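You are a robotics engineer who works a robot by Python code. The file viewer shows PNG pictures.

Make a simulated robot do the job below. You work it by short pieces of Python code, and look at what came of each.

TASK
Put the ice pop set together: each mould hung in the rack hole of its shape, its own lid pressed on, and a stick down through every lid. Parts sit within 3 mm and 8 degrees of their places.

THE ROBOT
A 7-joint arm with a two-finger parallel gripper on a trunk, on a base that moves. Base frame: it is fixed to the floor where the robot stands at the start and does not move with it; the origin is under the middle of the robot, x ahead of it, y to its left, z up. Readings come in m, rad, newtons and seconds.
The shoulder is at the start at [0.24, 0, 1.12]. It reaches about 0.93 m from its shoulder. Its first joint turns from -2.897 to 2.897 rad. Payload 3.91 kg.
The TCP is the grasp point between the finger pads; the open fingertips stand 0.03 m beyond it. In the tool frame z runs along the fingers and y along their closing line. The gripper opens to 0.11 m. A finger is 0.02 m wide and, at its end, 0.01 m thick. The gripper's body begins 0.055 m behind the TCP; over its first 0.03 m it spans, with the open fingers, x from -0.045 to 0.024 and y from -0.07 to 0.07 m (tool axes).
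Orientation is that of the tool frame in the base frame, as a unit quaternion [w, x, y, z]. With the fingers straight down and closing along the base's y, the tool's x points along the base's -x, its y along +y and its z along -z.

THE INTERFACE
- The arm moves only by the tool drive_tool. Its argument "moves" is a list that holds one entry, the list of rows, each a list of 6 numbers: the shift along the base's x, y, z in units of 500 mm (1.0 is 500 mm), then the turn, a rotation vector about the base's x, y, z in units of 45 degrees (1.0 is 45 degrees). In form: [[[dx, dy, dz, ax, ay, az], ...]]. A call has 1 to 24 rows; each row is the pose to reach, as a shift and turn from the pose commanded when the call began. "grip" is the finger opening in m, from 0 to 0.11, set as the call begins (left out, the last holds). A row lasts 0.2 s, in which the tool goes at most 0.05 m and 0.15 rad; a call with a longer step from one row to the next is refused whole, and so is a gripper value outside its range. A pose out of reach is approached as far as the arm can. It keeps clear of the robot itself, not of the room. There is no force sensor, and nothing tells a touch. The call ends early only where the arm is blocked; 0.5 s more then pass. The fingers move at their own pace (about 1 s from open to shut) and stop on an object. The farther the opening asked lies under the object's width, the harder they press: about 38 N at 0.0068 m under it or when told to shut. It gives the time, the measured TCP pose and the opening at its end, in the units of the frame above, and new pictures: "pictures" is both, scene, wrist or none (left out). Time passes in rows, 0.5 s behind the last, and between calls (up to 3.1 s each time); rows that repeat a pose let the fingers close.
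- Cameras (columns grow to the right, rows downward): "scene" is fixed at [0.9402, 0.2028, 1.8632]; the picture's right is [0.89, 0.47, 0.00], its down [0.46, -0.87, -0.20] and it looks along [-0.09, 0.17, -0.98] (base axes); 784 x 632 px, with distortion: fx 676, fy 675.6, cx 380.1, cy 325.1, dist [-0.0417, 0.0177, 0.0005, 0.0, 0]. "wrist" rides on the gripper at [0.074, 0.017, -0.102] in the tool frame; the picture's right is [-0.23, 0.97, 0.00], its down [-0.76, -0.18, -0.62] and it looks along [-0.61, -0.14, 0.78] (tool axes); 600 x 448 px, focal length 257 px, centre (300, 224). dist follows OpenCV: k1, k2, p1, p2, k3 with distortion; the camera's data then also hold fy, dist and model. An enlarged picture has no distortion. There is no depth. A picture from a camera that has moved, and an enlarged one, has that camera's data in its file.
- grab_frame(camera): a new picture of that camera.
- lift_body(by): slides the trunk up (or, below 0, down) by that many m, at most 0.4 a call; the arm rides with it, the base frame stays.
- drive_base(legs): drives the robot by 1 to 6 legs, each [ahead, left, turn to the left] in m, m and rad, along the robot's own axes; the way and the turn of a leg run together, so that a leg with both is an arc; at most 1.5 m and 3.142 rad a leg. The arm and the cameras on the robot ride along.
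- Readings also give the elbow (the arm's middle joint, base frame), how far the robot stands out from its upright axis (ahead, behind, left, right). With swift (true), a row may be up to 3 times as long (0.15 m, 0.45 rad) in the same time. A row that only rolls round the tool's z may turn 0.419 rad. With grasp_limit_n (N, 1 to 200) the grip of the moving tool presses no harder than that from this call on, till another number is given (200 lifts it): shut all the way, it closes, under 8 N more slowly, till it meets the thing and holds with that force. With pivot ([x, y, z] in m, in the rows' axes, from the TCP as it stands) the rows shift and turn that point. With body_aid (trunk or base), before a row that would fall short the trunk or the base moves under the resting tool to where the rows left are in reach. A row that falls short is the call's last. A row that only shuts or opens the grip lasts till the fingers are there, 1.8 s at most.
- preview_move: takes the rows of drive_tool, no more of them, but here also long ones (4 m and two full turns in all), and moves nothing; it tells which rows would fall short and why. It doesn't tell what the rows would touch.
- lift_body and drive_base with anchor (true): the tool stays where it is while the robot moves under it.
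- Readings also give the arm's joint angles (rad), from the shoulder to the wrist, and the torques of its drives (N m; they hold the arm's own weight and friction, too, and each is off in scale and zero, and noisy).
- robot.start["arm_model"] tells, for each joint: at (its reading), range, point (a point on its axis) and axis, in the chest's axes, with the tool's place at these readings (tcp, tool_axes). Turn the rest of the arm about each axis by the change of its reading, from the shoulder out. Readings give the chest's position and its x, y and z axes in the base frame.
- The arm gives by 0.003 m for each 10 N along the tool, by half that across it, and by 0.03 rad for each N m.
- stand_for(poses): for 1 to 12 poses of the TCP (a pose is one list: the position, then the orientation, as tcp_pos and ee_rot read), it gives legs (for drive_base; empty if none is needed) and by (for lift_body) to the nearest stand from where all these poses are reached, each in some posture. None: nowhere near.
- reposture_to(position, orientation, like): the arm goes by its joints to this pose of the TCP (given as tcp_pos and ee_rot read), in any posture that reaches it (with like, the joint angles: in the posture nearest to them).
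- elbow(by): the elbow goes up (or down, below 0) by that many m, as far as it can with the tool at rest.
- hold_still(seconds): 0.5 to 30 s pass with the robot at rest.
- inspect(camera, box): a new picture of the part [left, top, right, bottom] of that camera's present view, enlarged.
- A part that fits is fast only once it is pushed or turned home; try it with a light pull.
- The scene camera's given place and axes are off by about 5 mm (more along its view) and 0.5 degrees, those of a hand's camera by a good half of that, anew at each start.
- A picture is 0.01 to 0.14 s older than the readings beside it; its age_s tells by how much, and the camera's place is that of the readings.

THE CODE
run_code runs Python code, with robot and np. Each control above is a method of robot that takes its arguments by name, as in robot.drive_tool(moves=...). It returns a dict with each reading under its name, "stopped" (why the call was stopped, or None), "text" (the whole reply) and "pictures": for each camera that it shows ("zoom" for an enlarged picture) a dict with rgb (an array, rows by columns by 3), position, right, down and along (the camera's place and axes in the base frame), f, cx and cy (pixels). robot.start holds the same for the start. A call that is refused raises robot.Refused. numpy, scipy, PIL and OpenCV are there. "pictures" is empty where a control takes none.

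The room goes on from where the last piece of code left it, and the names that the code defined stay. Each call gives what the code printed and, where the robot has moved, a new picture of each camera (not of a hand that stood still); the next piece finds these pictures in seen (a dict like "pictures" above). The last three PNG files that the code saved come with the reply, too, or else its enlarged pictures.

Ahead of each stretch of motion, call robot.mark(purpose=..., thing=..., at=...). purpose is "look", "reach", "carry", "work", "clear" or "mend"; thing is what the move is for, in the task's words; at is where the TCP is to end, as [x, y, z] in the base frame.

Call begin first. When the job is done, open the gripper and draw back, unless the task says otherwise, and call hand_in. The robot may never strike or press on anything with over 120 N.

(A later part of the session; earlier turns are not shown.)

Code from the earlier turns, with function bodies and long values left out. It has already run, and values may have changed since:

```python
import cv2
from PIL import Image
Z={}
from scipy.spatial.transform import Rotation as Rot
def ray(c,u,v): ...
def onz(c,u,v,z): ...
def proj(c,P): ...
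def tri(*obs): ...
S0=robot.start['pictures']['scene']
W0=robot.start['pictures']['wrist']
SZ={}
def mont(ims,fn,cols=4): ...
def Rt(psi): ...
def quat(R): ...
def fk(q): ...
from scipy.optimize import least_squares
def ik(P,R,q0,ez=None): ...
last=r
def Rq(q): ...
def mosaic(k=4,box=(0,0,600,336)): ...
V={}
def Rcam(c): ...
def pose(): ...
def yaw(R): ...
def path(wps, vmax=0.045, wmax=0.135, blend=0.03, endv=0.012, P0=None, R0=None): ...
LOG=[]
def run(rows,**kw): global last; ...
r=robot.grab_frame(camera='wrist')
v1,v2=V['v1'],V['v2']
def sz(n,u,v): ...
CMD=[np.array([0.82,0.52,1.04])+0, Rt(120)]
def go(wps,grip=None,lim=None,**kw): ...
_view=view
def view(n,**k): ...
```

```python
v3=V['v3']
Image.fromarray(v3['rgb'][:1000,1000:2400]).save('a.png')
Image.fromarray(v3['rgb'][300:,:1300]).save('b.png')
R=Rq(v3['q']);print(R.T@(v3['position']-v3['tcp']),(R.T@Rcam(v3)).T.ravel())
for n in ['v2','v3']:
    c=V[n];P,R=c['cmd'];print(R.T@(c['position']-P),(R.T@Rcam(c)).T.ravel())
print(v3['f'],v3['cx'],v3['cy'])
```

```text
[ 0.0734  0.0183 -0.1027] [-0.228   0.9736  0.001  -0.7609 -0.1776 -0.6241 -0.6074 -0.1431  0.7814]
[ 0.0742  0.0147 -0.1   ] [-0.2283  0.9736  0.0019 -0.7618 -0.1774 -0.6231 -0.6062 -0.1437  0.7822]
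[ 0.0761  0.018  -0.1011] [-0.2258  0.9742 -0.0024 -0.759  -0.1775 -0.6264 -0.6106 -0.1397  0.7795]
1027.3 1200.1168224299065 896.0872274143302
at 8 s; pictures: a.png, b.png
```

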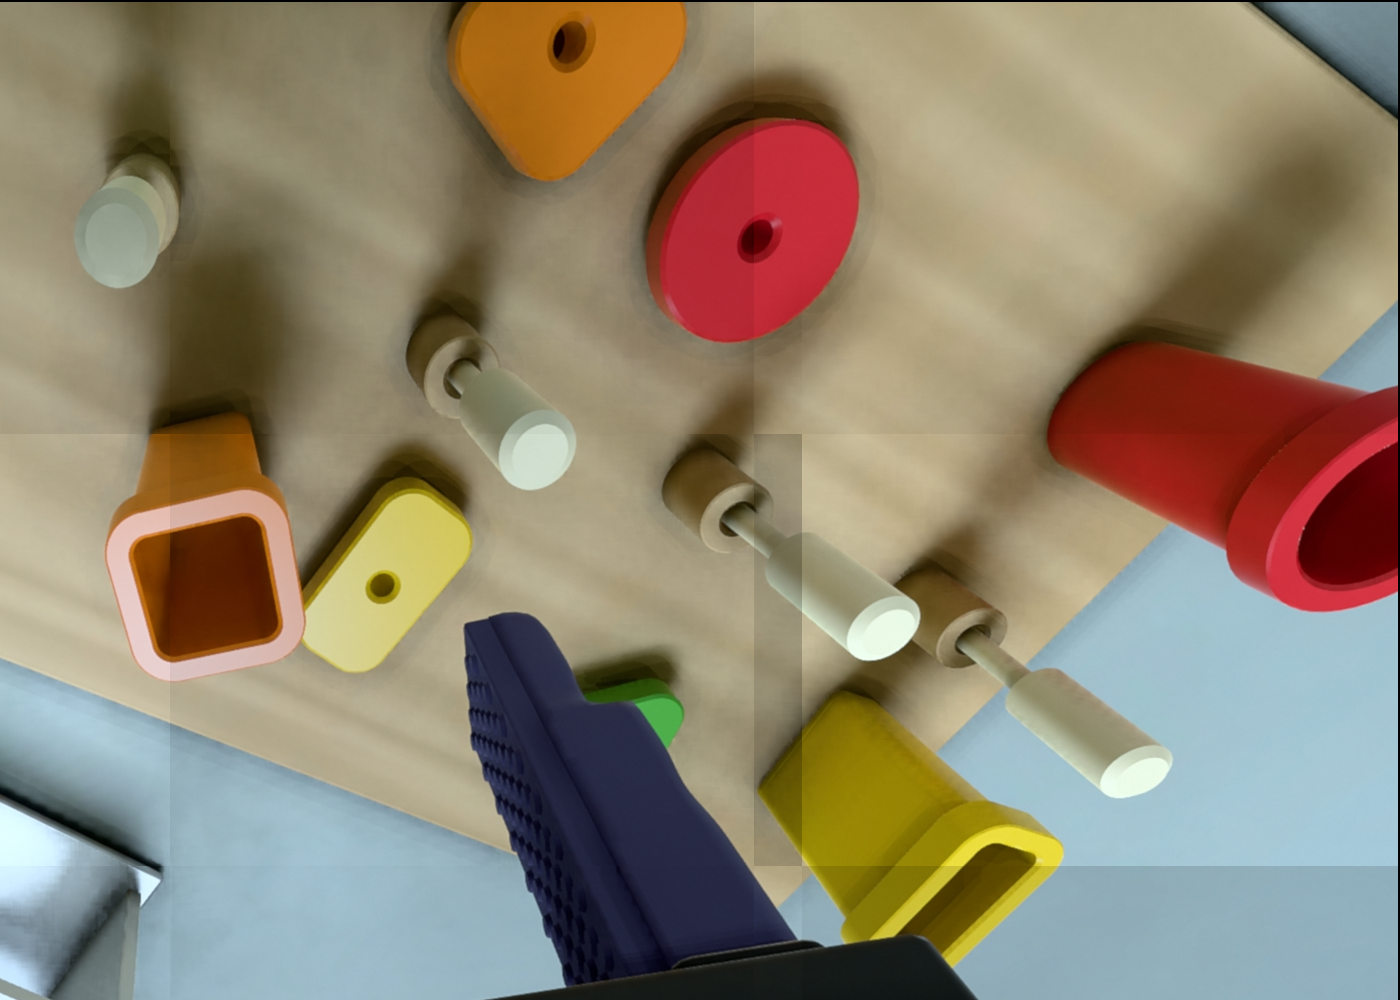

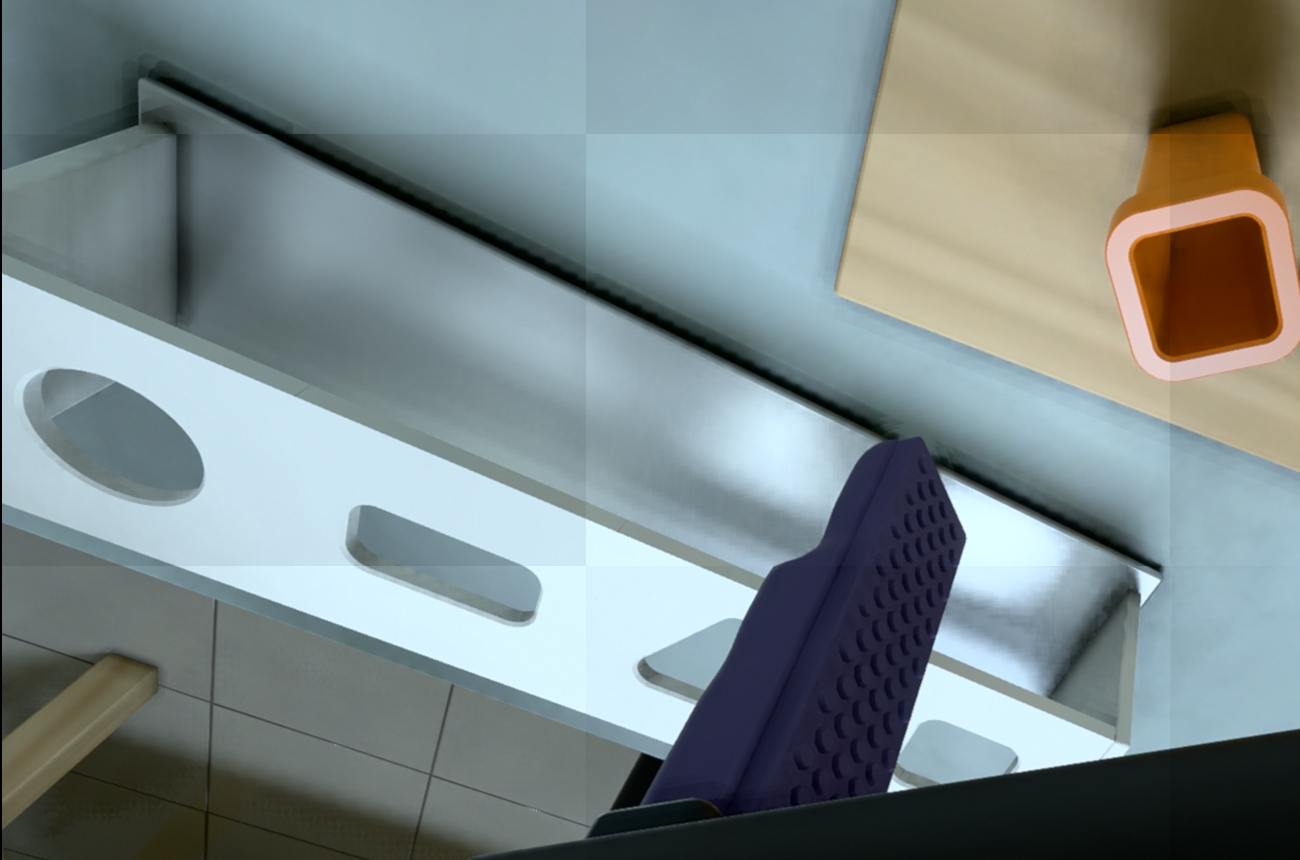

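```python
A3=lambda u,v:('v3',v3,u+1000,v);B3=lambda u,v:('v3',v3,u,v+300)
A2=lambda u,v:('v2',v2,u+800,v);B1=lambda u,v:('v1',v1,u,v+400)
S=lambda n,u,v:('S',)+sz(n,u,v);ZZ=lambda n,u,v:('S',Z[n],u,v)
OBS=dict(lo=[S('lo',1401,201),A3(571,45)],lr=[S('lr',200,203),A3(760,239)],ly=[S('ly',601,194),A3(383,587),B1(488,713)],lg=[S('lg',996,199),B1(333,727)],
s1=[S('s1',240,572),A3(116,237)],s2=[S('s2',644,578),A3(537,453)],s3=[S('s3',1043,606),A3(887,631)],s4=[S('s4',1429,620),A3(1140,775)],
mo=[S('mo',1397,599),A3(206,589)],hc=[S('hc',206,200),A2(376,362),B3(116,440)],hr=[S('hr',600,205),A2(357,660),B3(446,567),B1(536,456)],
b1=[ZZ('c',639,235),A2(595,721),B3(836,292)],b2=[ZZ('a',743,57),A2(1311,686)],
rpp=[ZZ('d',577,338),A2(571,119),B3(141,81),B1(934,388)],rpm=[ZZ('c',421,590),B3(1161,573)],rmm=[ZZ('c',156,519),B1(162,341)],rmp=[ZZ('d',188,239),A2(217,82),B1(846,190)],
tmp=[ZZ('d',220,151),A2(207,146),B1(767,311)],tpp=[ZZ('d',555,235),A2(567,183)],tmm=[ZZ('c',174,473),B1(36,461)],tpm=[ZZ('c',402,534),B3(1118,741)])
X0t=np.array([0.074,0.017,-0.102]);X0R=Rot.from_matrix(np.array([(Rq(V[n]['q']).T@Rcam(V[n])) for n in V])).mean().as_matrix()
def setpose(c,p,R):
    d=dict(c);d['position']=p;d['right'],d['down'],d['along']=R.T;return d
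def corr(c,x): return setpose(c,c['position']+x[:3],Rot.from_rotvec(x[3:]).as_matrix()@Rcam(c))
names=list(OBS);vs=['v1','v2','v3']
def cams(x):
    he=x[6:12];C={}
    for i,n in enumerate(vs):
        c=V[n];e=x[12+6*i:18+6*i];R=Rq(c['q'])
        C[n]=(c['position']+R@he[:3]+e[:3],Rot.from_rotvec(e[3:]).as_matrix()@Rot.from_rotvec(R@he[3:]).as_matrix()@Rcam(c))
    C['S']=(S0['position']+x[:3],Rot.from_rotvec(x[3:6]).as_matrix()@Rcam(S0))
    return C
def res(x):
    C=cams(x);r=[];L=x[12+6*len(vs):].reshape(-1,3)
    for n,P in zip(names,L):
        for cn,c,u,v in OBS[n]: r+=list((proj(setpose(c,*C[cn]),P)[0]-[u,v])/1.5)
    r+=list(x[:3]/0.006)+list(x[3:6]/0.009)+list(x[6:9]/0.003)+list(x[9:12]/0.005)
    for i in range(len(vs)): r+=list(x[12+6*i:15+6*i]/0.001)+list(x[15+6*i:18+6*i]/0.002)
    for g in (['s1','s2','s3','s4'],['lo','lr','ly','lg'],['hc','hr','tmp','tpp','tmm','tpm'],['b1','b2'],['rpp','rpm','rmm','rmp']):
        z=np.array([L[names.index(k),2] for k in g]);r+=list((z-z.mean())/0.0003)
    return np.array(r)
x0=np.r_[np.zeros(12+6*len(vs)),np.ravel([tri(*[o[1:] for o in OBS[n]])[0] for n in names])]
sol=least_squares(res,x0,x_scale=0.001,loss='soft_l1');x=sol.x
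sd=np.sqrt(np.diag(np.linalg.inv(sol.jac.T@sol.jac)))
print('cost',sol.cost,np.abs(sol.fun).max());print((x[:30]*1000).reshape(-1,6).round(1));print((sd[:30]*1000).reshape(-1,6).round(1))
LM=dict(zip(names,x[30:].reshape(-1,3)));CP=cams(x);HE=x[6:12].copy()
for n in LM:print(n,LM[n])
print(sol.fun[:110].round(1))
```

```text
cost 15.174690631301473 1.92621769346556
[[ 1.1 -1.4 -7.9 -4.3  6.5 -7. ]
 [ 2.5  2.2 -1.3  5.5  1.  -2.3]
 [-0.1 -0.1  0.1 -0.7  0.2  1.4]
 [-0.   0.3  1.5 -0.6 -0.3 -0.5]
 [ 0.  -0.2 -1.4  0.4 -0.2 -0.4]]
[[3.2 3.5 5.5 3.4 2.9 4.3]
 [1.6 1.7 3.3 2.1 2.5 4.2]
 [1.  1.  0.9 1.9 1.9 1.8]
 [0.9 0.9 1.4 1.9 1.8 1.6]
 [1.  1.  1.3 1.8 1.8 1.5]]
lo [1.1424 0.3864 0.8204]
lr [1.1533 0.3255 0.8204]
ly [1.0392 0.3232 0.8203]
lg [1.0516 0.2296 0.8203]
s1 [1.0602 0.4342 0.9015]
s2 [1.089  0.3562 0.9016]
s3 [1.1189 0.2754 0.9017]
s4 [1.144  0.1998 0.9017]
mo [1.0231 0.3772 0.8851]
hc [0.8041 0.543  0.8781]
hr [0.8198 0.4693 0.878 ]
b1 [0.919  0.4333 0.7992]
b2 [1.1625 0.5249 0.7993]
rpp [0.8401 0.5992 0.7993]
rpm [0.9077 0.2877 0.7991]
rmm [0.8154 0.267  0.7993]
rmp [0.7482 0.5794 0.7992]
tmp [0.7592 0.5723 0.8781]
tpp [0.8333 0.5882 0.8782]
tmm [0.8226 0.2777 0.8781]
tpm [0.8968 0.2933 0.8782]
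[-0.5  0.1  0.  -0.3 -0.3  0.3 -0.2 -0.4  0.2  0.  -0.1  0.6  0.5  0.2  0.  -0.1 -0.2  0.3  1.4 -0.6  0.2  0.8 -0.1 -0.2  0.2 -0.   0.1  0.4 -0.4 -0.2 -0.1
  0.1 -0.1 -0.2 -0.1 -0.3  0.4 -0.   0.2 -0.3 -0.3  0.5 -0.1 -0.1  0.4  0.  -0.2  0.3 -0.1  0.7  0.5 -0.2  0.2 -0.4 -0.9  1.7 -0.1 -0.6 -0.2  0.4  0.2 -0.5
 -0.7 -0.6  0.3  0.3  0.4 -0.5  0.2 -0.   0.6 -0.8  0.6  1.9  0.4  0.1 -0.1 -0.6  0.5 -0.   0.1 -0.1 -0.7 -0.7 -0.7  0.3  0.4 -0.6 -0.3  0.4 -0.1  0.7  0.
 -0.5 -0.4 -0.1  0.1  0.5 -0.3  1.1 -0.8 -0.7  0.2 -0.2 -1.3 -0.5  0.7 -0.8  0.8  0.7]
at 8 s; pictures: none, as the robot has not moved
```

```python
def crop(c,u,v,h=100,k=4,grid=True,gam=1.0):
    im=c['rgb'] if isinstance(c,dict) else c
    u0,v0=int(u-h),int(v-h)
    A=np.array([[k,0,-k*u0],[0,k,-k*v0]],float)
    o=cv2.warpAffine(im,A,(2*h*k,2*h*k),flags=cv2.INTER_CUBIC)
    o=(255*(o/255.)**gam).astype(np.uint8)
    if grid:
        for t in range((u0//20+1)*20,u0+2*h,20):
            cv2.line(o,((t-u0)*k,0),((t-u0)*k,8),(255,0,0),1);cv2.putText(o,str(t),((t-u0)*k-15,20),0,0.4,(255,0,0),1)
        for t in range((v0//20+1)*20,v0+2*h,20):
            cv2.line(o,(0,(t-v0)*k),(8,(t-v0)*k),(255,0,0),1);cv2.putText(o,str(t),(10,(t-v0)*k+4),0,0.4,(255,0,0),1)
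    return o
mont([crop(v2,850,810,gam=.5),crop(v2,1600,670,gam=.5),crop(v3,940,790,gam=.5),crop(v3,1490,690,gam=.5)],'a.png',2)
Xt=X0t+HE[:3];XR=Rot.from_rotvec(HE[3:]).as_matrix()@X0R
ct=setpose(v3,Xt,XR)
for w in (0.1099,0.08):
    print(proj(ct,[[sx*0.01,sy*w/2,0.03] for sy in(-1,1) for sx in(1,-1)]))
```

```text
[[ 826.4873  766.6344]
 [ 881.2312  869.5721]
 [1572.9343  611.7325]
 [1573.6643  737.8785]]
[[ 918.9155  747.4538]
 [ 967.5917  853.1472]
 [1461.5346  634.85  ]
 [1471.0475  757.3951]]
at 8 s; pictures: a.png
```

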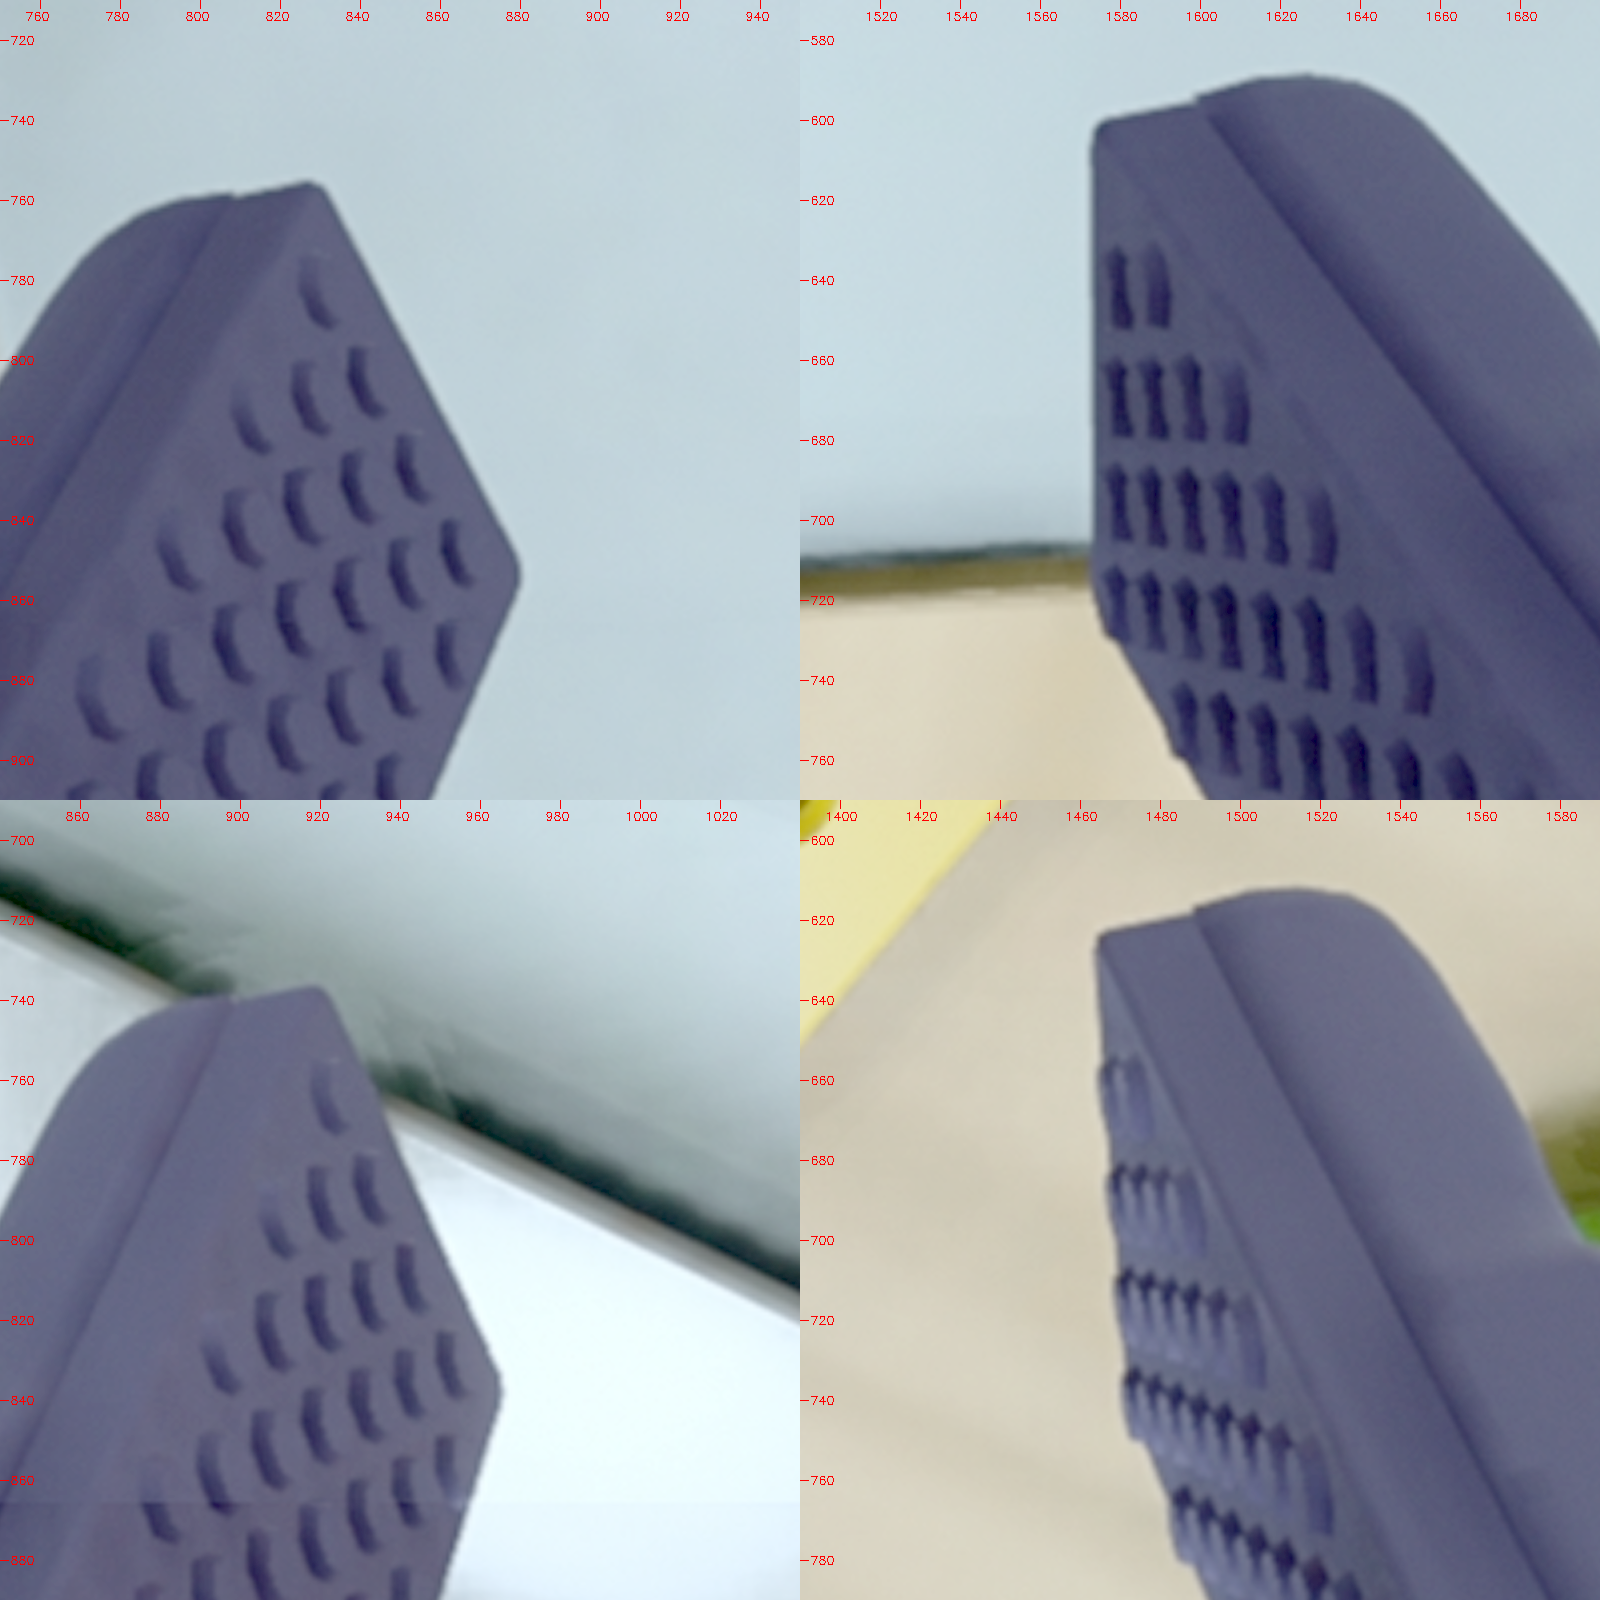

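```python
FING=[(0.1099,1,-1,829.5,754.5),(0.1099,-1,-1,881,853.5),(0.1099,1,1,1573,600.5),(0.1099,-1,1,1573,721),(0.08,1,-1,921,735.5),(0.08,-1,-1,966.5,837),(0.08,1,1,1463.5,623.5),(0.08,-1,1,1472,741)]
X0t=np.array([0.074,0.017,-0.1018])
def rv(R): return Rot.from_matrix(R).as_rotvec()
def ex(v): return Rot.from_rotvec(v).as_matrix()
def prior(c):
    # mean of the two noisy readings of the tool pose
    R1=Rq(c['q']);R2=Rcam(c)@X0R.T;R=ex(rv(R2@R1.T)/2)@R1
    return (c['tcp']+c['position']-R@X0t)/2,R
def BA(vs,OBS,groups,verbose=True):
    global LM,CP,Xt,XR,TP,SC
    names=list(OBS);PR={n:prior(V[n]) for n in vs};k=14+6*len(vs)
    def cams(x):
        Xt=X0t+x[6:9];XR=ex(x[9:12])@X0R;C={};T={}
        for i,n in enumerate(vs):
            e=x[14+6*i:20+6*i];P=PR[n][0]+e[:3];R=ex(e[3:])@PR[n][1];T[n]=(P,R)
            C[n]=(P+R@Xt,R@XR)
        C['S']=(S0['position']+x[:3],ex(x[3:6])@Rcam(S0))
        return C,T,Xt,XR
    def res(x):
        C,T,Xt,XR=cams(x);r=[];L=x[k:].reshape(-1,3)
        for n,P in zip(names,L):
            for cn,c,u,v in OBS[n]: r+=list((proj(setpose(c,*C[cn]),P)[0]-[u,v])/1.2)
        ct=setpose(v3,Xt,XR)
        for w,sx,sy,u,v in FING: r+=list((proj(ct,[sx*(0.01+x[12]),sy*(w/2+x[13]),0.03])[0]-[u,v])/1.0)
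        r+=list(x[:3]/0.006)+list(x[3:6]/0.009)+list(x[6:9]/0.003)+list(x[9:12]/0.005)+[x[12]/0.001,x[13]/0.0005]
        for i in range(len(vs)): r+=list(x[14+6*i:17+6*i]/0.0007)+list(x[17+6*i:20+6*i]/0.0015)
        for g in groups:
            z=np.array([L[names.index(j),2] for j in g]);r+=list((z-z.mean())/0.0002)
        return np.array(r)
    x0=np.r_[np.zeros(k),np.ravel([tri(*[o[1:] for o in OBS[n]])[0] for n in names])]
    sol=least_squares(res,x0,x_scale=0.001,loss='soft_l1');x=sol.x
    sd=np.sqrt(np.diag(np.linalg.inv(sol.jac.T@sol.jac)))
    CP,TP,Xt,XR=cams(x);LM=dict(zip(names,x[k:].reshape(-1,3)));SC=CP['S']
    if verbose:
        print('cost',sol.cost,np.abs(sol.fun).max(),len(sol.fun)-len(x));print((x[:14]*1000).round(1),'\n',(sd[:14]*1000).round(1));print((x[14:k]*1000).reshape(-1,6).round(1))
        for n in LM:print(n,LM[n])
GR=[['s1','s2','s3','s4'],['lo','lr','ly','lg'],['hc','hr','tmp','tpp','tmm','tpm'],['b1','b2'],['rpp','rpm','rmm','rmp']]
BA(vs,OBS,GR)
for n in ['v2','v3']: print(n,(TP[n][0]-V[n]['cmd'][0])*1000,np.degrees(rv(TP[n][1]@V[n]['cmd'][1].T)))
```

```text
cost 21.362724219803894 2.8936506530528545 75
[ 1.6 -0.6 -7.3 -4.2  7.1 -5.5  1.8  1.9 -4.5  6.1  1.4 -4.  -0.4  0.5] 
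 [2.5 2.9 2.6 2.9 2.4 1.6 0.6 0.3 0.8 1.5 2.  1.3 0.1 0.3]
[[-0.1 -0.3 -0.  -0.4  0.2  0.8]
 [ 0.   0.5  1.2 -0.1 -0.3 -0.3]
 [ 0.1 -0.1 -0.8  0.2  0.2 -0.6]]
lo [1.1414 0.387  0.8244]
lr [1.1523 0.3263 0.8244]
ly [1.0386 0.3239 0.8244]
lg [1.0511 0.2306 0.8244]
s1 [1.0594 0.4345 0.9054]
s2 [1.0882 0.3568 0.9055]
s3 [1.1181 0.2763 0.9055]
s4 [1.1432 0.201  0.9055]
mo [1.0225 0.3776 0.889 ]
hc [0.804  0.5426 0.8821]
hr [0.8198 0.4691 0.8821]
b1 [0.9187 0.4334 0.8035]
b2 [1.1612 0.525  0.8035]
rpp [0.8398 0.5986 0.8037]
rpm [0.9076 0.2882 0.8036]
rmm [0.8156 0.2675 0.8037]
rmp [0.7482 0.5787 0.8036]
tmp [0.7593 0.5717 0.8822]
tpp [0.8331 0.5876 0.8822]
tmm [0.8228 0.2782 0.8822]
tpm [0.8968 0.2939 0.8822]
v2 [-2.421  -0.4279 -0.1544] [-0.1104  0.1001 -0.0822]
v3 [ 1.7018  1.1311 -1.7429] [-0.2392  0.0449  0.0835]
at 8 s; pictures: none, as the robot has not moved
```

```python
from scipy.ndimage import map_coordinates, gaussian_filter
def core(kind,a,b):
    if kind=='c':return np.zeros((1,2))
    if kind=='s':b=a
    if kind in'sr':return np.array([[a,b],[-a,b],[-a,-b],[a,-b]])
    return 2*a*np.array([[np.cos(t),np.sin(t)] for t in np.radians([0,120,240])])
def outline(kind,A,B,r,n=10):
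    # A,B: half widths (triangle: apothem; circle: radius); r corner radius
    if kind=='c':
        t=np.linspace(0,2*np.pi,8*n,endpoint=False);N=np.c_[np.cos(t),np.sin(t)];return A*N,N
    C=core(kind,A-r,B-r);m=len(C);P=[];N=[]
    for i in range(m):
        a0=(i*90 if m==4 else i*120-60);a1=a0+360/m
        for t in np.radians(np.linspace(a0,a1,n,endpoint=False)):
            nn=np.array([np.cos(t),np.sin(t)]);P.append(C[i]+r*nn);N.append(nn)
        nn=np.array([np.cos(np.radians(a1)),np.sin(np.radians(a1))])
        for s in np.linspace(0,1,n,endpoint=False): P.append(C[i]*(1-s)+C[(i+1)%m]*s+r*nn);N.append(nn)
    return np.array(P),np.array(N)
def place(P2,x,y,z,th):
    c,s=np.cos(np.radians(th)),np.sin(np.radians(th))
    return np.c_[x+c*P2[:,0]-s*P2[:,1],y+s*P2[:,0]+c*P2[:,1],np.full(len(P2),z)]
def edges(c,P,Pn,rng,thr=4.0):
    # P: model points, Pn: points 1 mm further along the search way; first clear edge
    if 'fl' not in c: c['fl']=gaussian_filter(c['rgb'].astype(np.float32),(0.7,0.7,0))
    im=c['fl'];p=proj(c,P);d=proj(c,Pn)-p;sc=np.linalg.norm(d,axis=1);d/=sc[:,None];out=np.full((len(P),2),np.nan)
    for i in range(len(P)):
        t=np.arange(-rng*sc[i],rng*sc[i],0.25);q=p[i]+t[:,None]*d[i]
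        if len(t)<8 or q.min()<2 or q[:,0].max()>im.shape[1]-3 or q[:,1].max()>im.shape[0]-3:continue
        pr=np.stack([map_coordinates(im[:,:,j],q[:,::-1].T,order=1) for j in range(3)],1)
        g=np.linalg.norm(pr[4:]-pr[:-4],axis=1);T=max(thr,0.25*g.max())
        for j in range(1,len(g)-1):
            if g[j]>T and g[j]>=g[max(0,j-3):j+4].max(): out[i]=q[j+2];break
    return out
def backz(c,uv,z):
    d=((uv[:,0]-c['cx'])/c['f'])[:,None]*c['right']+((uv[:,1]-c['cy'])/c['f'])[:,None]*c['down']+c['along']
    return c['position']+d*((z-c['position'][2])/d[:,2])[:,None]
def fit(cs,kind,p,free,sgn=1,rngs=(2.0,1.5,1.0,0.8),thr=4.0,mask=None):
    # p: dict x,y,z,th,A,B,r ; sgn=+1: search outward from inside; -1: inward
    p=dict(p)
    for rng in rngs:
        P2,N2=outline(kind,p['A'],p['B'],p['r'])
        P=place(P2,p['x'],p['y'],p['z'],p['th']);Pn=place(P2+sgn*0.001*N2,p['x'],p['y'],p['z'],p['th'])
        E=[edges(c,P,Pn,rng,thr) for c in cs]
        if mask is not None:
            for e in E:e[~mask(P2,N2)]=np.nan
        def f(v):
            q=dict(p);q.update(zip(free,v));P2,N2=outline(kind,q['A'],q['B'],q['r'])
            P=place(P2,q['x'],q['y'],q['z'],q['th']);N=place(N2,0,0,0,q['th']);r=[]
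            for c,e in zip(cs,E):
                ok=~np.isnan(e[:,0]);r+=list(((backz(c,e[ok],q['z'])-P[ok])*N[ok]).sum(1)*1000)
            return np.array(r)
        s=least_squares(f,[p[k] for k in free],x_scale=[1 if k=='th' else 0.001 for k in free],loss='cauchy',f_scale=0.2)
        p.update(zip(free,map(float,s.x)))
    p['med']=float(np.median(np.abs(s.fun)));p['n']=len(s.fun);p['E']=E
    return p
def show(p): return ' '.join('%s=%.2f'%(k,p[k]*(1000 if k in 'xyzABr' else 1)) for k in['x','y','z','th','A','B','r','med','n'] if k in p)
def overlay(c,curves,h=None,k=3,E=None,gam=1.0):
    pp=[proj(c,P) for P in curves];al=np.vstack(pp);m=(al.max(0)+al.min(0))/2
    if h is None:h=int((al.max(0)-al.min(0)).max()/2*1.25)+5
    k=400/h/ (1 if k==3 else k)
    u0,v0=m-h;A=np.array([[k,0,-k*u0],[0,k,-k*v0]]);n=int(round(2*h*k))
    o=cv2.warpAffine(c['rgb'],A,(n,n),flags=cv2.INTER_CUBIC);o=(255*(o/255.)**gam).astype(np.uint8)
    cols=[(0,0,255),(255,0,255),(0,255,255),(255,255,255),(0,0,0)]
    for i,p in enumerate(pp):
        for q in p: cv2.circle(o,tuple(np.round((q-[u0,v0])*k*4).astype(int).tolist()),5,cols[i%5],-1,cv2.LINE_AA,2)
    return o
def curve(kind,p,off=0,dz=0,n=10):
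    P2,_=outline(kind,p['A']+off,p['B']+off,max(p['r']+off,0.0005),n);return place(P2,p['x'],p['y'],p['z']+dz,p['th'])
SZc={n:setpose(SZ[n],*SC) for n in SZ}
KIND=dict(hc='c',hr='r',ht='t',hs='s',mr='c',my='r',mg='t',mo='s',lr='c',ly='r',lg='t',lo='s')
ini=dict(hc=((206,200),0,.0195,.0195),hr=((600,205),102.3,.025,.0135),ht=((995,214),12.3,.0163,.0163),hs=((1403,200),12.3,.019,.019),
 mr=((200,598),0,.0212,.0212),my=((603,599),27,.027,.0158),mg=((1015,597),32,.018,.018),mo=((1397,599),57,.0208,.0208),
 lr=((200,203),0,.021,.021),ly=((601,194),10,.0265,.0155),lg=((996,199),122,.018,.018),lo=((1401,201),2,.0203,.0203))
F={};ims=[]
for n,(uv,th,A,B) in ini.items():
    z={'h':LM['hc'][2],'m':LM['mo'][2],'l':LM['lo'][2]}[n[0]];_,u,v=sz(n,*uv);P=onz(SZc[n],u,v,z);kd=KIND[n]
    fr=['x','y','A']+([] if kd=='c' else['th','r'])+(['B'] if kd=='r' else[])
    F[n]=fit([SZc[n]],kd,dict(x=P[0],y=P[1],z=z,th=th,A=A,B=B,r=0.008),fr,sgn=-1 if n[0]=='h' else 1,rngs=(2.5,2,1.5,1,0.8),thr=3)
    print(n,show(F[n]));ims.append(overlay(SZc[n],[curve(kd,F[n])],k=2,gam=2 if n[0]=='h' else 1))
mont(ims,'a.png')
```

```text
hc x=803.81 y=542.16 z=882.12 th=0.00 A=19.09 B=19.50 r=8.00 med=0.13 n=80.00
hr x=819.36 y=468.80 z=882.12 th=102.23 A=24.10 B=12.27 r=7.55 med=0.06 n=80.00
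ht x=835.26 y=395.58 z=882.12 th=12.17 A=15.87 B=16.30 r=7.18 med=0.05 n=60.00
hs x=850.94 y=322.37 z=882.12 th=12.14 A=17.23 B=19.00 r=7.25 med=0.08 n=80.00
mr x=1204.47 y=215.35 z=889.04 th=0.00 A=21.52 B=21.20 r=8.00 med=0.09 n=80.00
my x=1100.64 y=170.75 z=889.04 th=26.66 A=26.56 B=14.47 r=9.27 med=0.08 n=79.00
mg x=1130.39 y=456.97 z=889.04 th=30.32 A=18.27 B=18.00 r=9.28 med=0.04 n=60.00
mo x=1022.71 y=377.72 z=889.04 th=57.05 A=19.77 B=20.80 r=9.77 med=0.08 n=80.00
lr x=1152.16 y=326.51 z=824.42 th=0.00 A=20.74 B=21.00 r=8.00 med=0.03 n=78.00
ly x=1038.06 y=323.93 z=824.42 th=10.49 A=26.31 B=13.75 r=8.51 med=0.05 n=80.00
lg x=1050.56 y=230.63 z=824.42 th=121.52 A=17.60 B=18.00 r=8.34 med=0.06 n=60.00
lo x=1141.43 y=387.29 z=824.42 th=1.03 A=18.77 B=20.30 r=8.75 med=0.03 n=79.00
at 8 s; pictures: a.png
```

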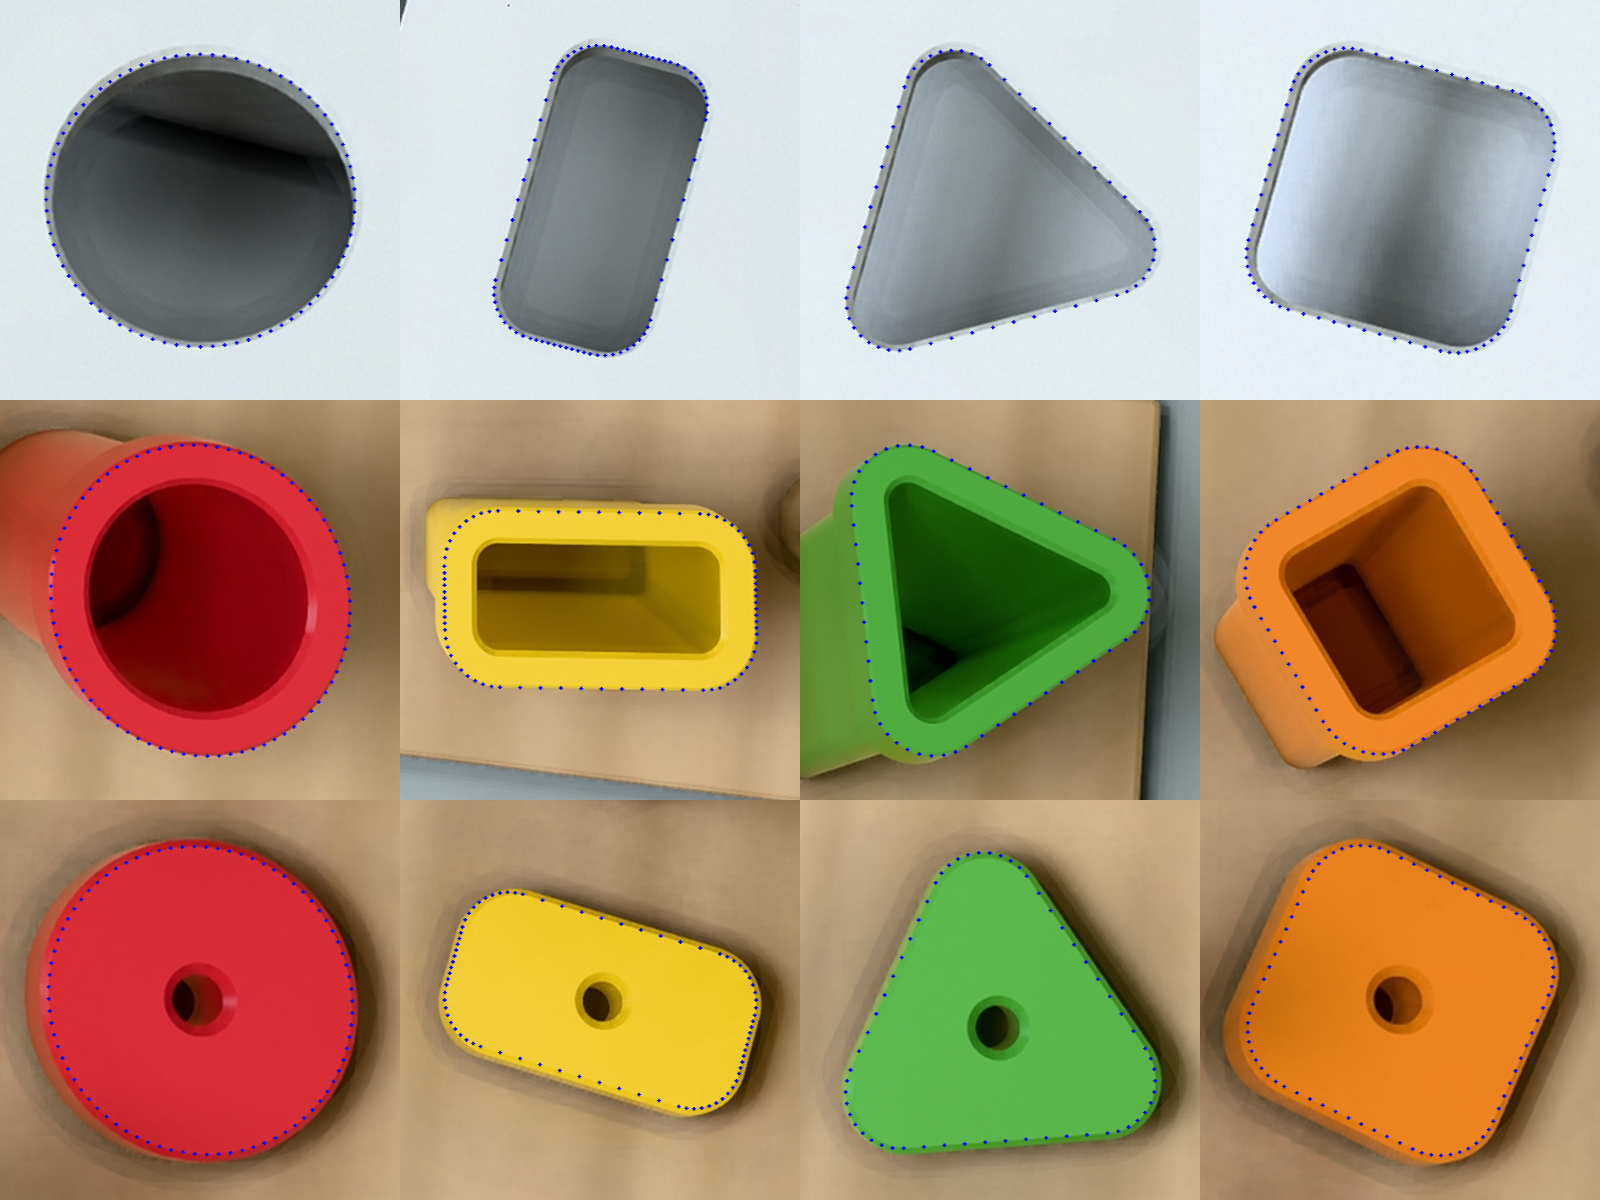

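```python
V3=setpose(v3,*CP['v3']);V2=setpose(v2,*CP['v2']);V1=setpose(v1,*CP['v1'])
def circ(x,y,z,r,n=40):
    t=np.linspace(0,2*np.pi,n,endpoint=False);return np.c_[x+r*np.cos(t),y+r*np.sin(t),np.full(n,z)]
s=LM['s4'];zb=LM['b1'][2]
ims=[overlay(V3,[curve('c',F['mr']),curve('c',F['mr'],0.0005,-0.012),curve('c',F['mr'],-0.0035,zb-F['mr']['z'])],gam=.7),
overlay(V3,[curve('r',F['my']),curve('r',F['my'],0.0005,-0.012),curve('r',F['my'],-0.0035,zb-F['my']['z'])],gam=.7),
overlay(V3,[circ(*s,0.0055),circ(s[0],s[1],s[2]-0.002,0.0075),circ(s[0],s[1],s[2]-0.035,0.0075),circ(s[0],s[1],zb+0.03,0.0095),circ(s[0],s[1],zb,0.0095)],gam=.7),
overlay(V1,[curve('t',F['lg']),curve('t',F['lg'],0.001,-0.012),curve('t',F['lg'],-0.006,zb-F['lg']['z'])],gam=.7)]
mont(ims,'a.png',2)
```

```text
at 8 s; pictures: a.png
```

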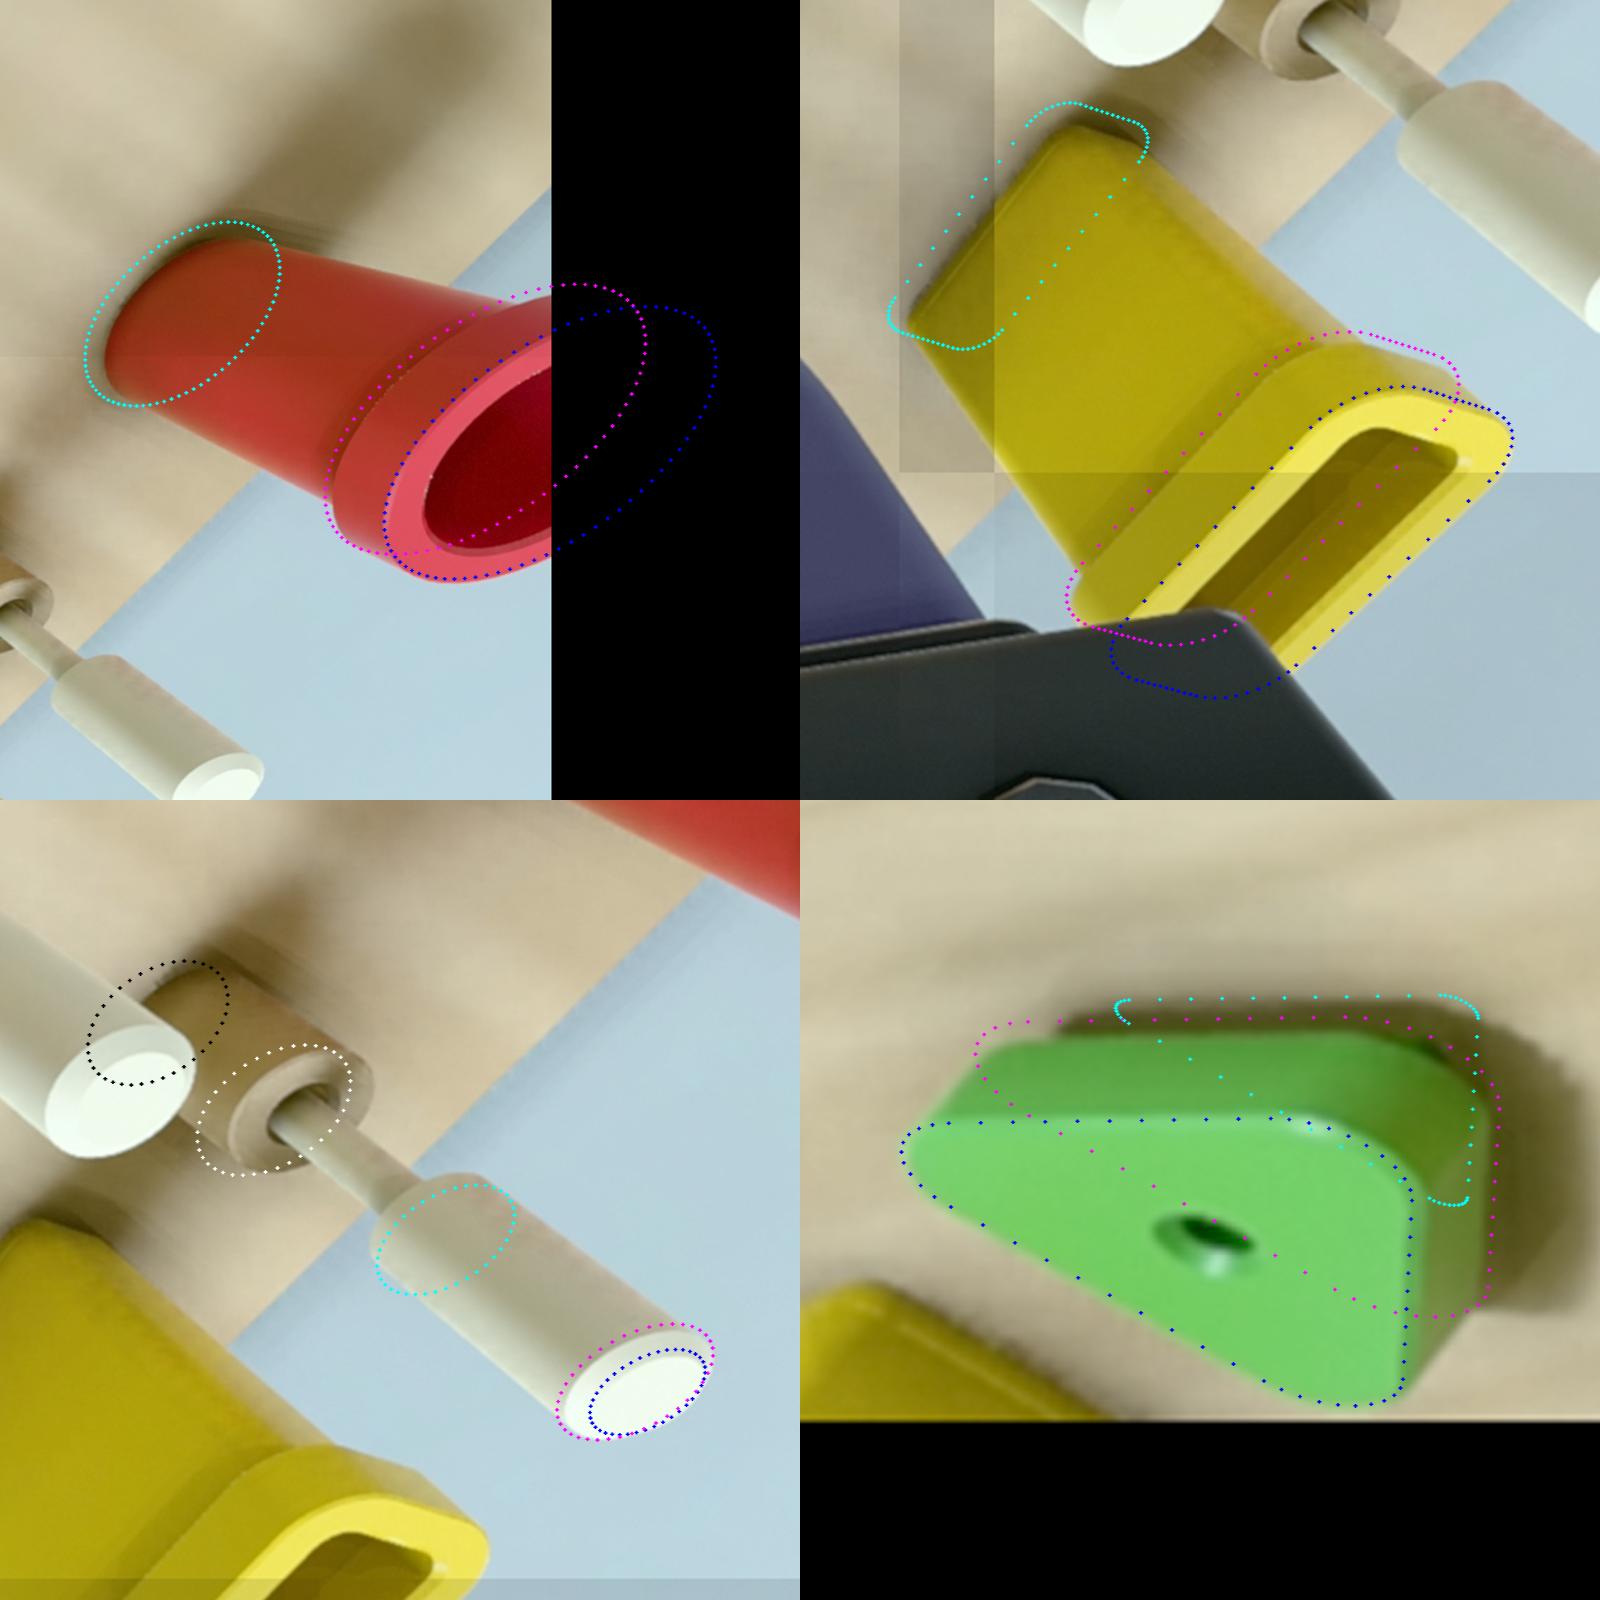

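```python
ct=setpose(v2,Xt,XR)
for uv in [(1630,590),(1655,600),(1715,672),(1770,677),(1835,765),(1990,910)]:
    o,d=ray(ct,*uv);print(uv,(o+d*(0.008-o[0])/d[0]-[0,0.055,0])*1000)
OFF=[TP['v3'][0]-CMD[0],rv(TP['v3'][1]@CMD[1].T)*0.7]
def gt(wps,**k): return go([(np.array(p)-OFF[0],None if R is None else ex(-OFF[1])@R) for p,R in wps],**k)
def tcam(c,P,R): return setpose(c,P+R@Xt,R@XR)
def snap(n,box=(200,60,400,250)):
    z=robot.inspect(camera='wrist',box=list(box))['pictures']['zoom'];c=dict(z)
    for k in('position','right','down','along'):c[k]=np.array(c[k])
    c.update(tcp=np.array(last['tcp_pos']),q=last['ee_rot'],w=last['gripper_width'],cmd=(CMD[0].copy(),CMD[1].copy()));V[n]=c;return c
m=F['mo'];robot.mark(purpose='reach',thing='orange square mould',at=[m['x'],m['y'],0.909])
gt([([m['x'],m['y'],0.909],Rt(m['th']))],grip=0.058,endv=0.008)
c=view('v4',box=(0,0,600,290),save=False)
P,R=prior(c);print('prior',P,yaw(R),(P-CMD[0])*1000)
cc=tcam(c,P,R);f=fit([cc],'s',F['mo'],['x','y','th','z']);print(show(f));f=fit([cc],'s',F['mo'],['x','y','th']);print(show(f),'\n',show(F['mo']))
mont([overlay(cc,[curve('s',f)],h=330)],'a.png',1)
```

```text
(1630, 590) [ 8.      8.9949 32.8952]
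(1655, 600) [ 8.     10.8769 28.3798]
(1715, 672) [ 8.     10.7256  6.8338]
(1770, 677) [ 8.     15.5604  3.3843]
(1835, 765) [  8.      14.1313 -15.634 ]
(1990, 910) [  8.      15.6767 -39.3673]
t 9.3 rows 5 P [1.0235 0.3792 0.9077] yaw 57.13 tilt [-0.09 -0.31] w 0.058 stop None q [-1.04  1.61  1.62  1.79  1.53  1.51 -1.52]
   read-cmd mm [ 2.5  2.6 -3. ] deg [-0.48  0.12  0.14]
prior [1.0239 0.3786 0.9086] 57.13939701945497 [ 2.8902  2.04   -2.1617]
x=1020.89 y=377.66 z=888.44 th=56.92 A=19.77 B=20.80 r=9.77 med=0.06 n=79.00
x=1021.16 y=377.90 z=889.04 th=56.65 A=19.77 B=20.80 r=9.77 med=0.10 n=80.00 
 x=1022.71 y=377.72 z=889.04 th=57.05 A=19.77 B=20.80 r=9.77 med=0.08 n=80.00
at 9 s; pictures: scene, wrist, a.png
```

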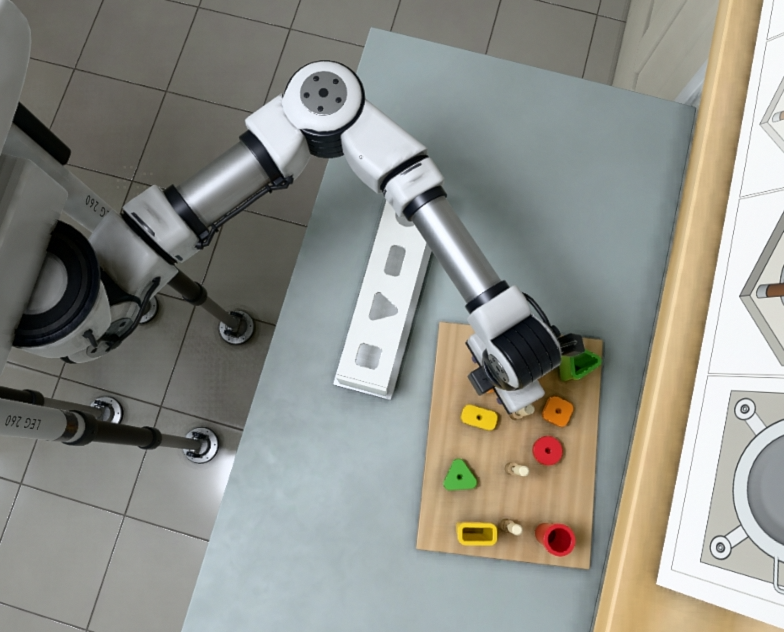

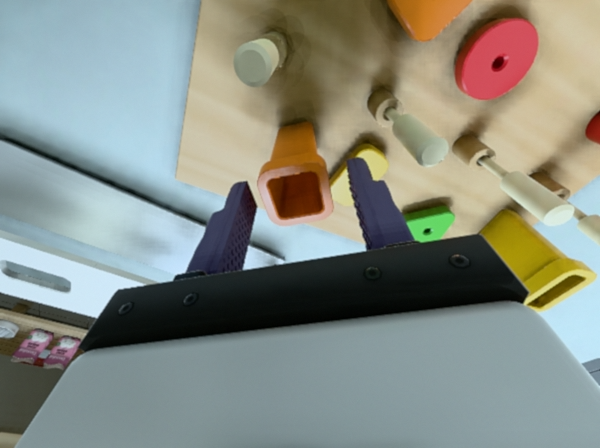

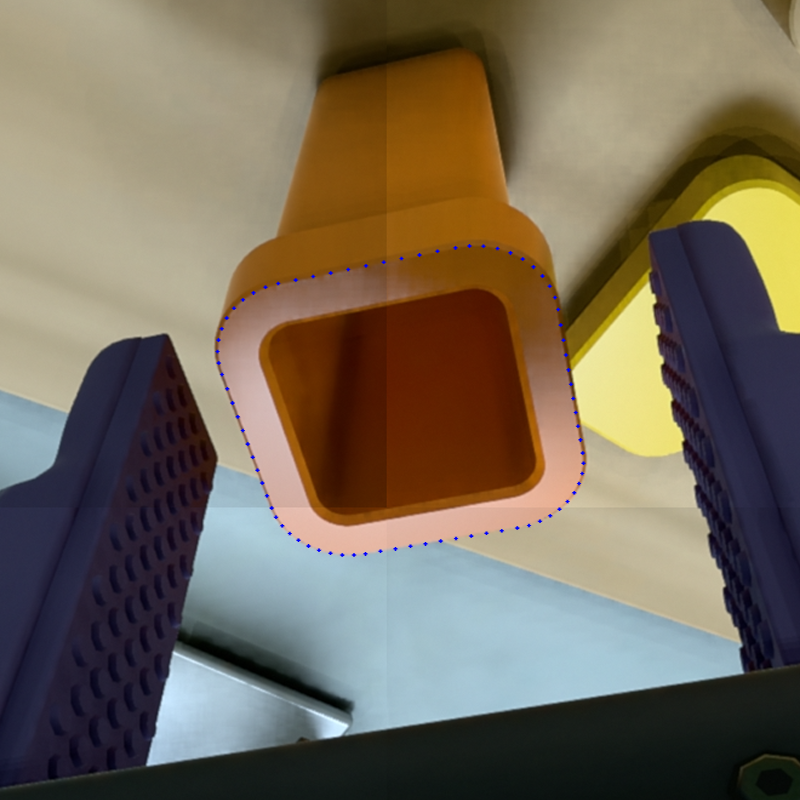

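```python
for l in LOG:
    ca=np.array(l['chest axes']).T;p,R,_=fk(np.array(l['joint angles']));P=np.array(l['chest position'])+ca@p
    print(l['chest position'],ca[:,2],l['robot x, y, heading'],l['trunk travel left (down, up)'],'fk',P,'read',l['tcp_pos'],l.get('cmd',[0])[0])
print(last['text'])
v4=V['v4'];Image.fromarray(v4['rgb'][:1000,900:2400]).save('a.png')
```

```text
[0.4564, 0.1743, 1.1206] [0. 0. 1.] [0.3197, 0.142, 0.215] [-0.635, 0.047] fk [0.8173 0.5211 1.0398] read [0.8175, 0.5194, 1.0391] 0
[0.4567, 0.1738, 1.118] [-0.0001  0.0001  1.    ] [0.3196, 0.142, 0.215] [-0.635, 0.047] fk [1.028  0.3851 0.9979] read [1.0273, 0.3858, 0.9986] [1.026 0.384 1.   ]
[0.4568, 0.1736, 1.118] [0. 0. 1.] [0.3197, 0.142, 0.215] [-0.635, 0.047] fk [1.0243 0.3773 0.9073] read [1.0235, 0.3792, 0.9077] [1.021  0.3766 0.9107]
clock: 9.3
tcp_pos: [1.0235, 0.3792, 0.9077]
ee_rot: [0.002, 0.878, 0.478, -0.002]
gripper_width: 0.058
joint angles: [-1.045, 1.614, 1.62, 1.794, 1.534, 1.511, -1.522]
joint torques: [-2.19, 17.11, -6.94, 0.07, -0.24, 0.02, -0.12]
elbow: [0.6952, 0.5302, 1.1328]
joints allow a turn about the tool's z of: [4.538, -1.396]
trunk travel left (down, up): [-0.635, 0.047]
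robot x, y, heading: [0.3197, 0.142, 0.215]
stands out: [0.829, 0.34, 0.363, 0.34]
chest position: [0.4568, 0.1736, 1.118]
chest axes: [[0.9755, 0.2199, 0.0], [-0.2199, 0.9755, 0.0], [0.0, 0.0, 1.0]]
at 9 s; pictures: a.png
```

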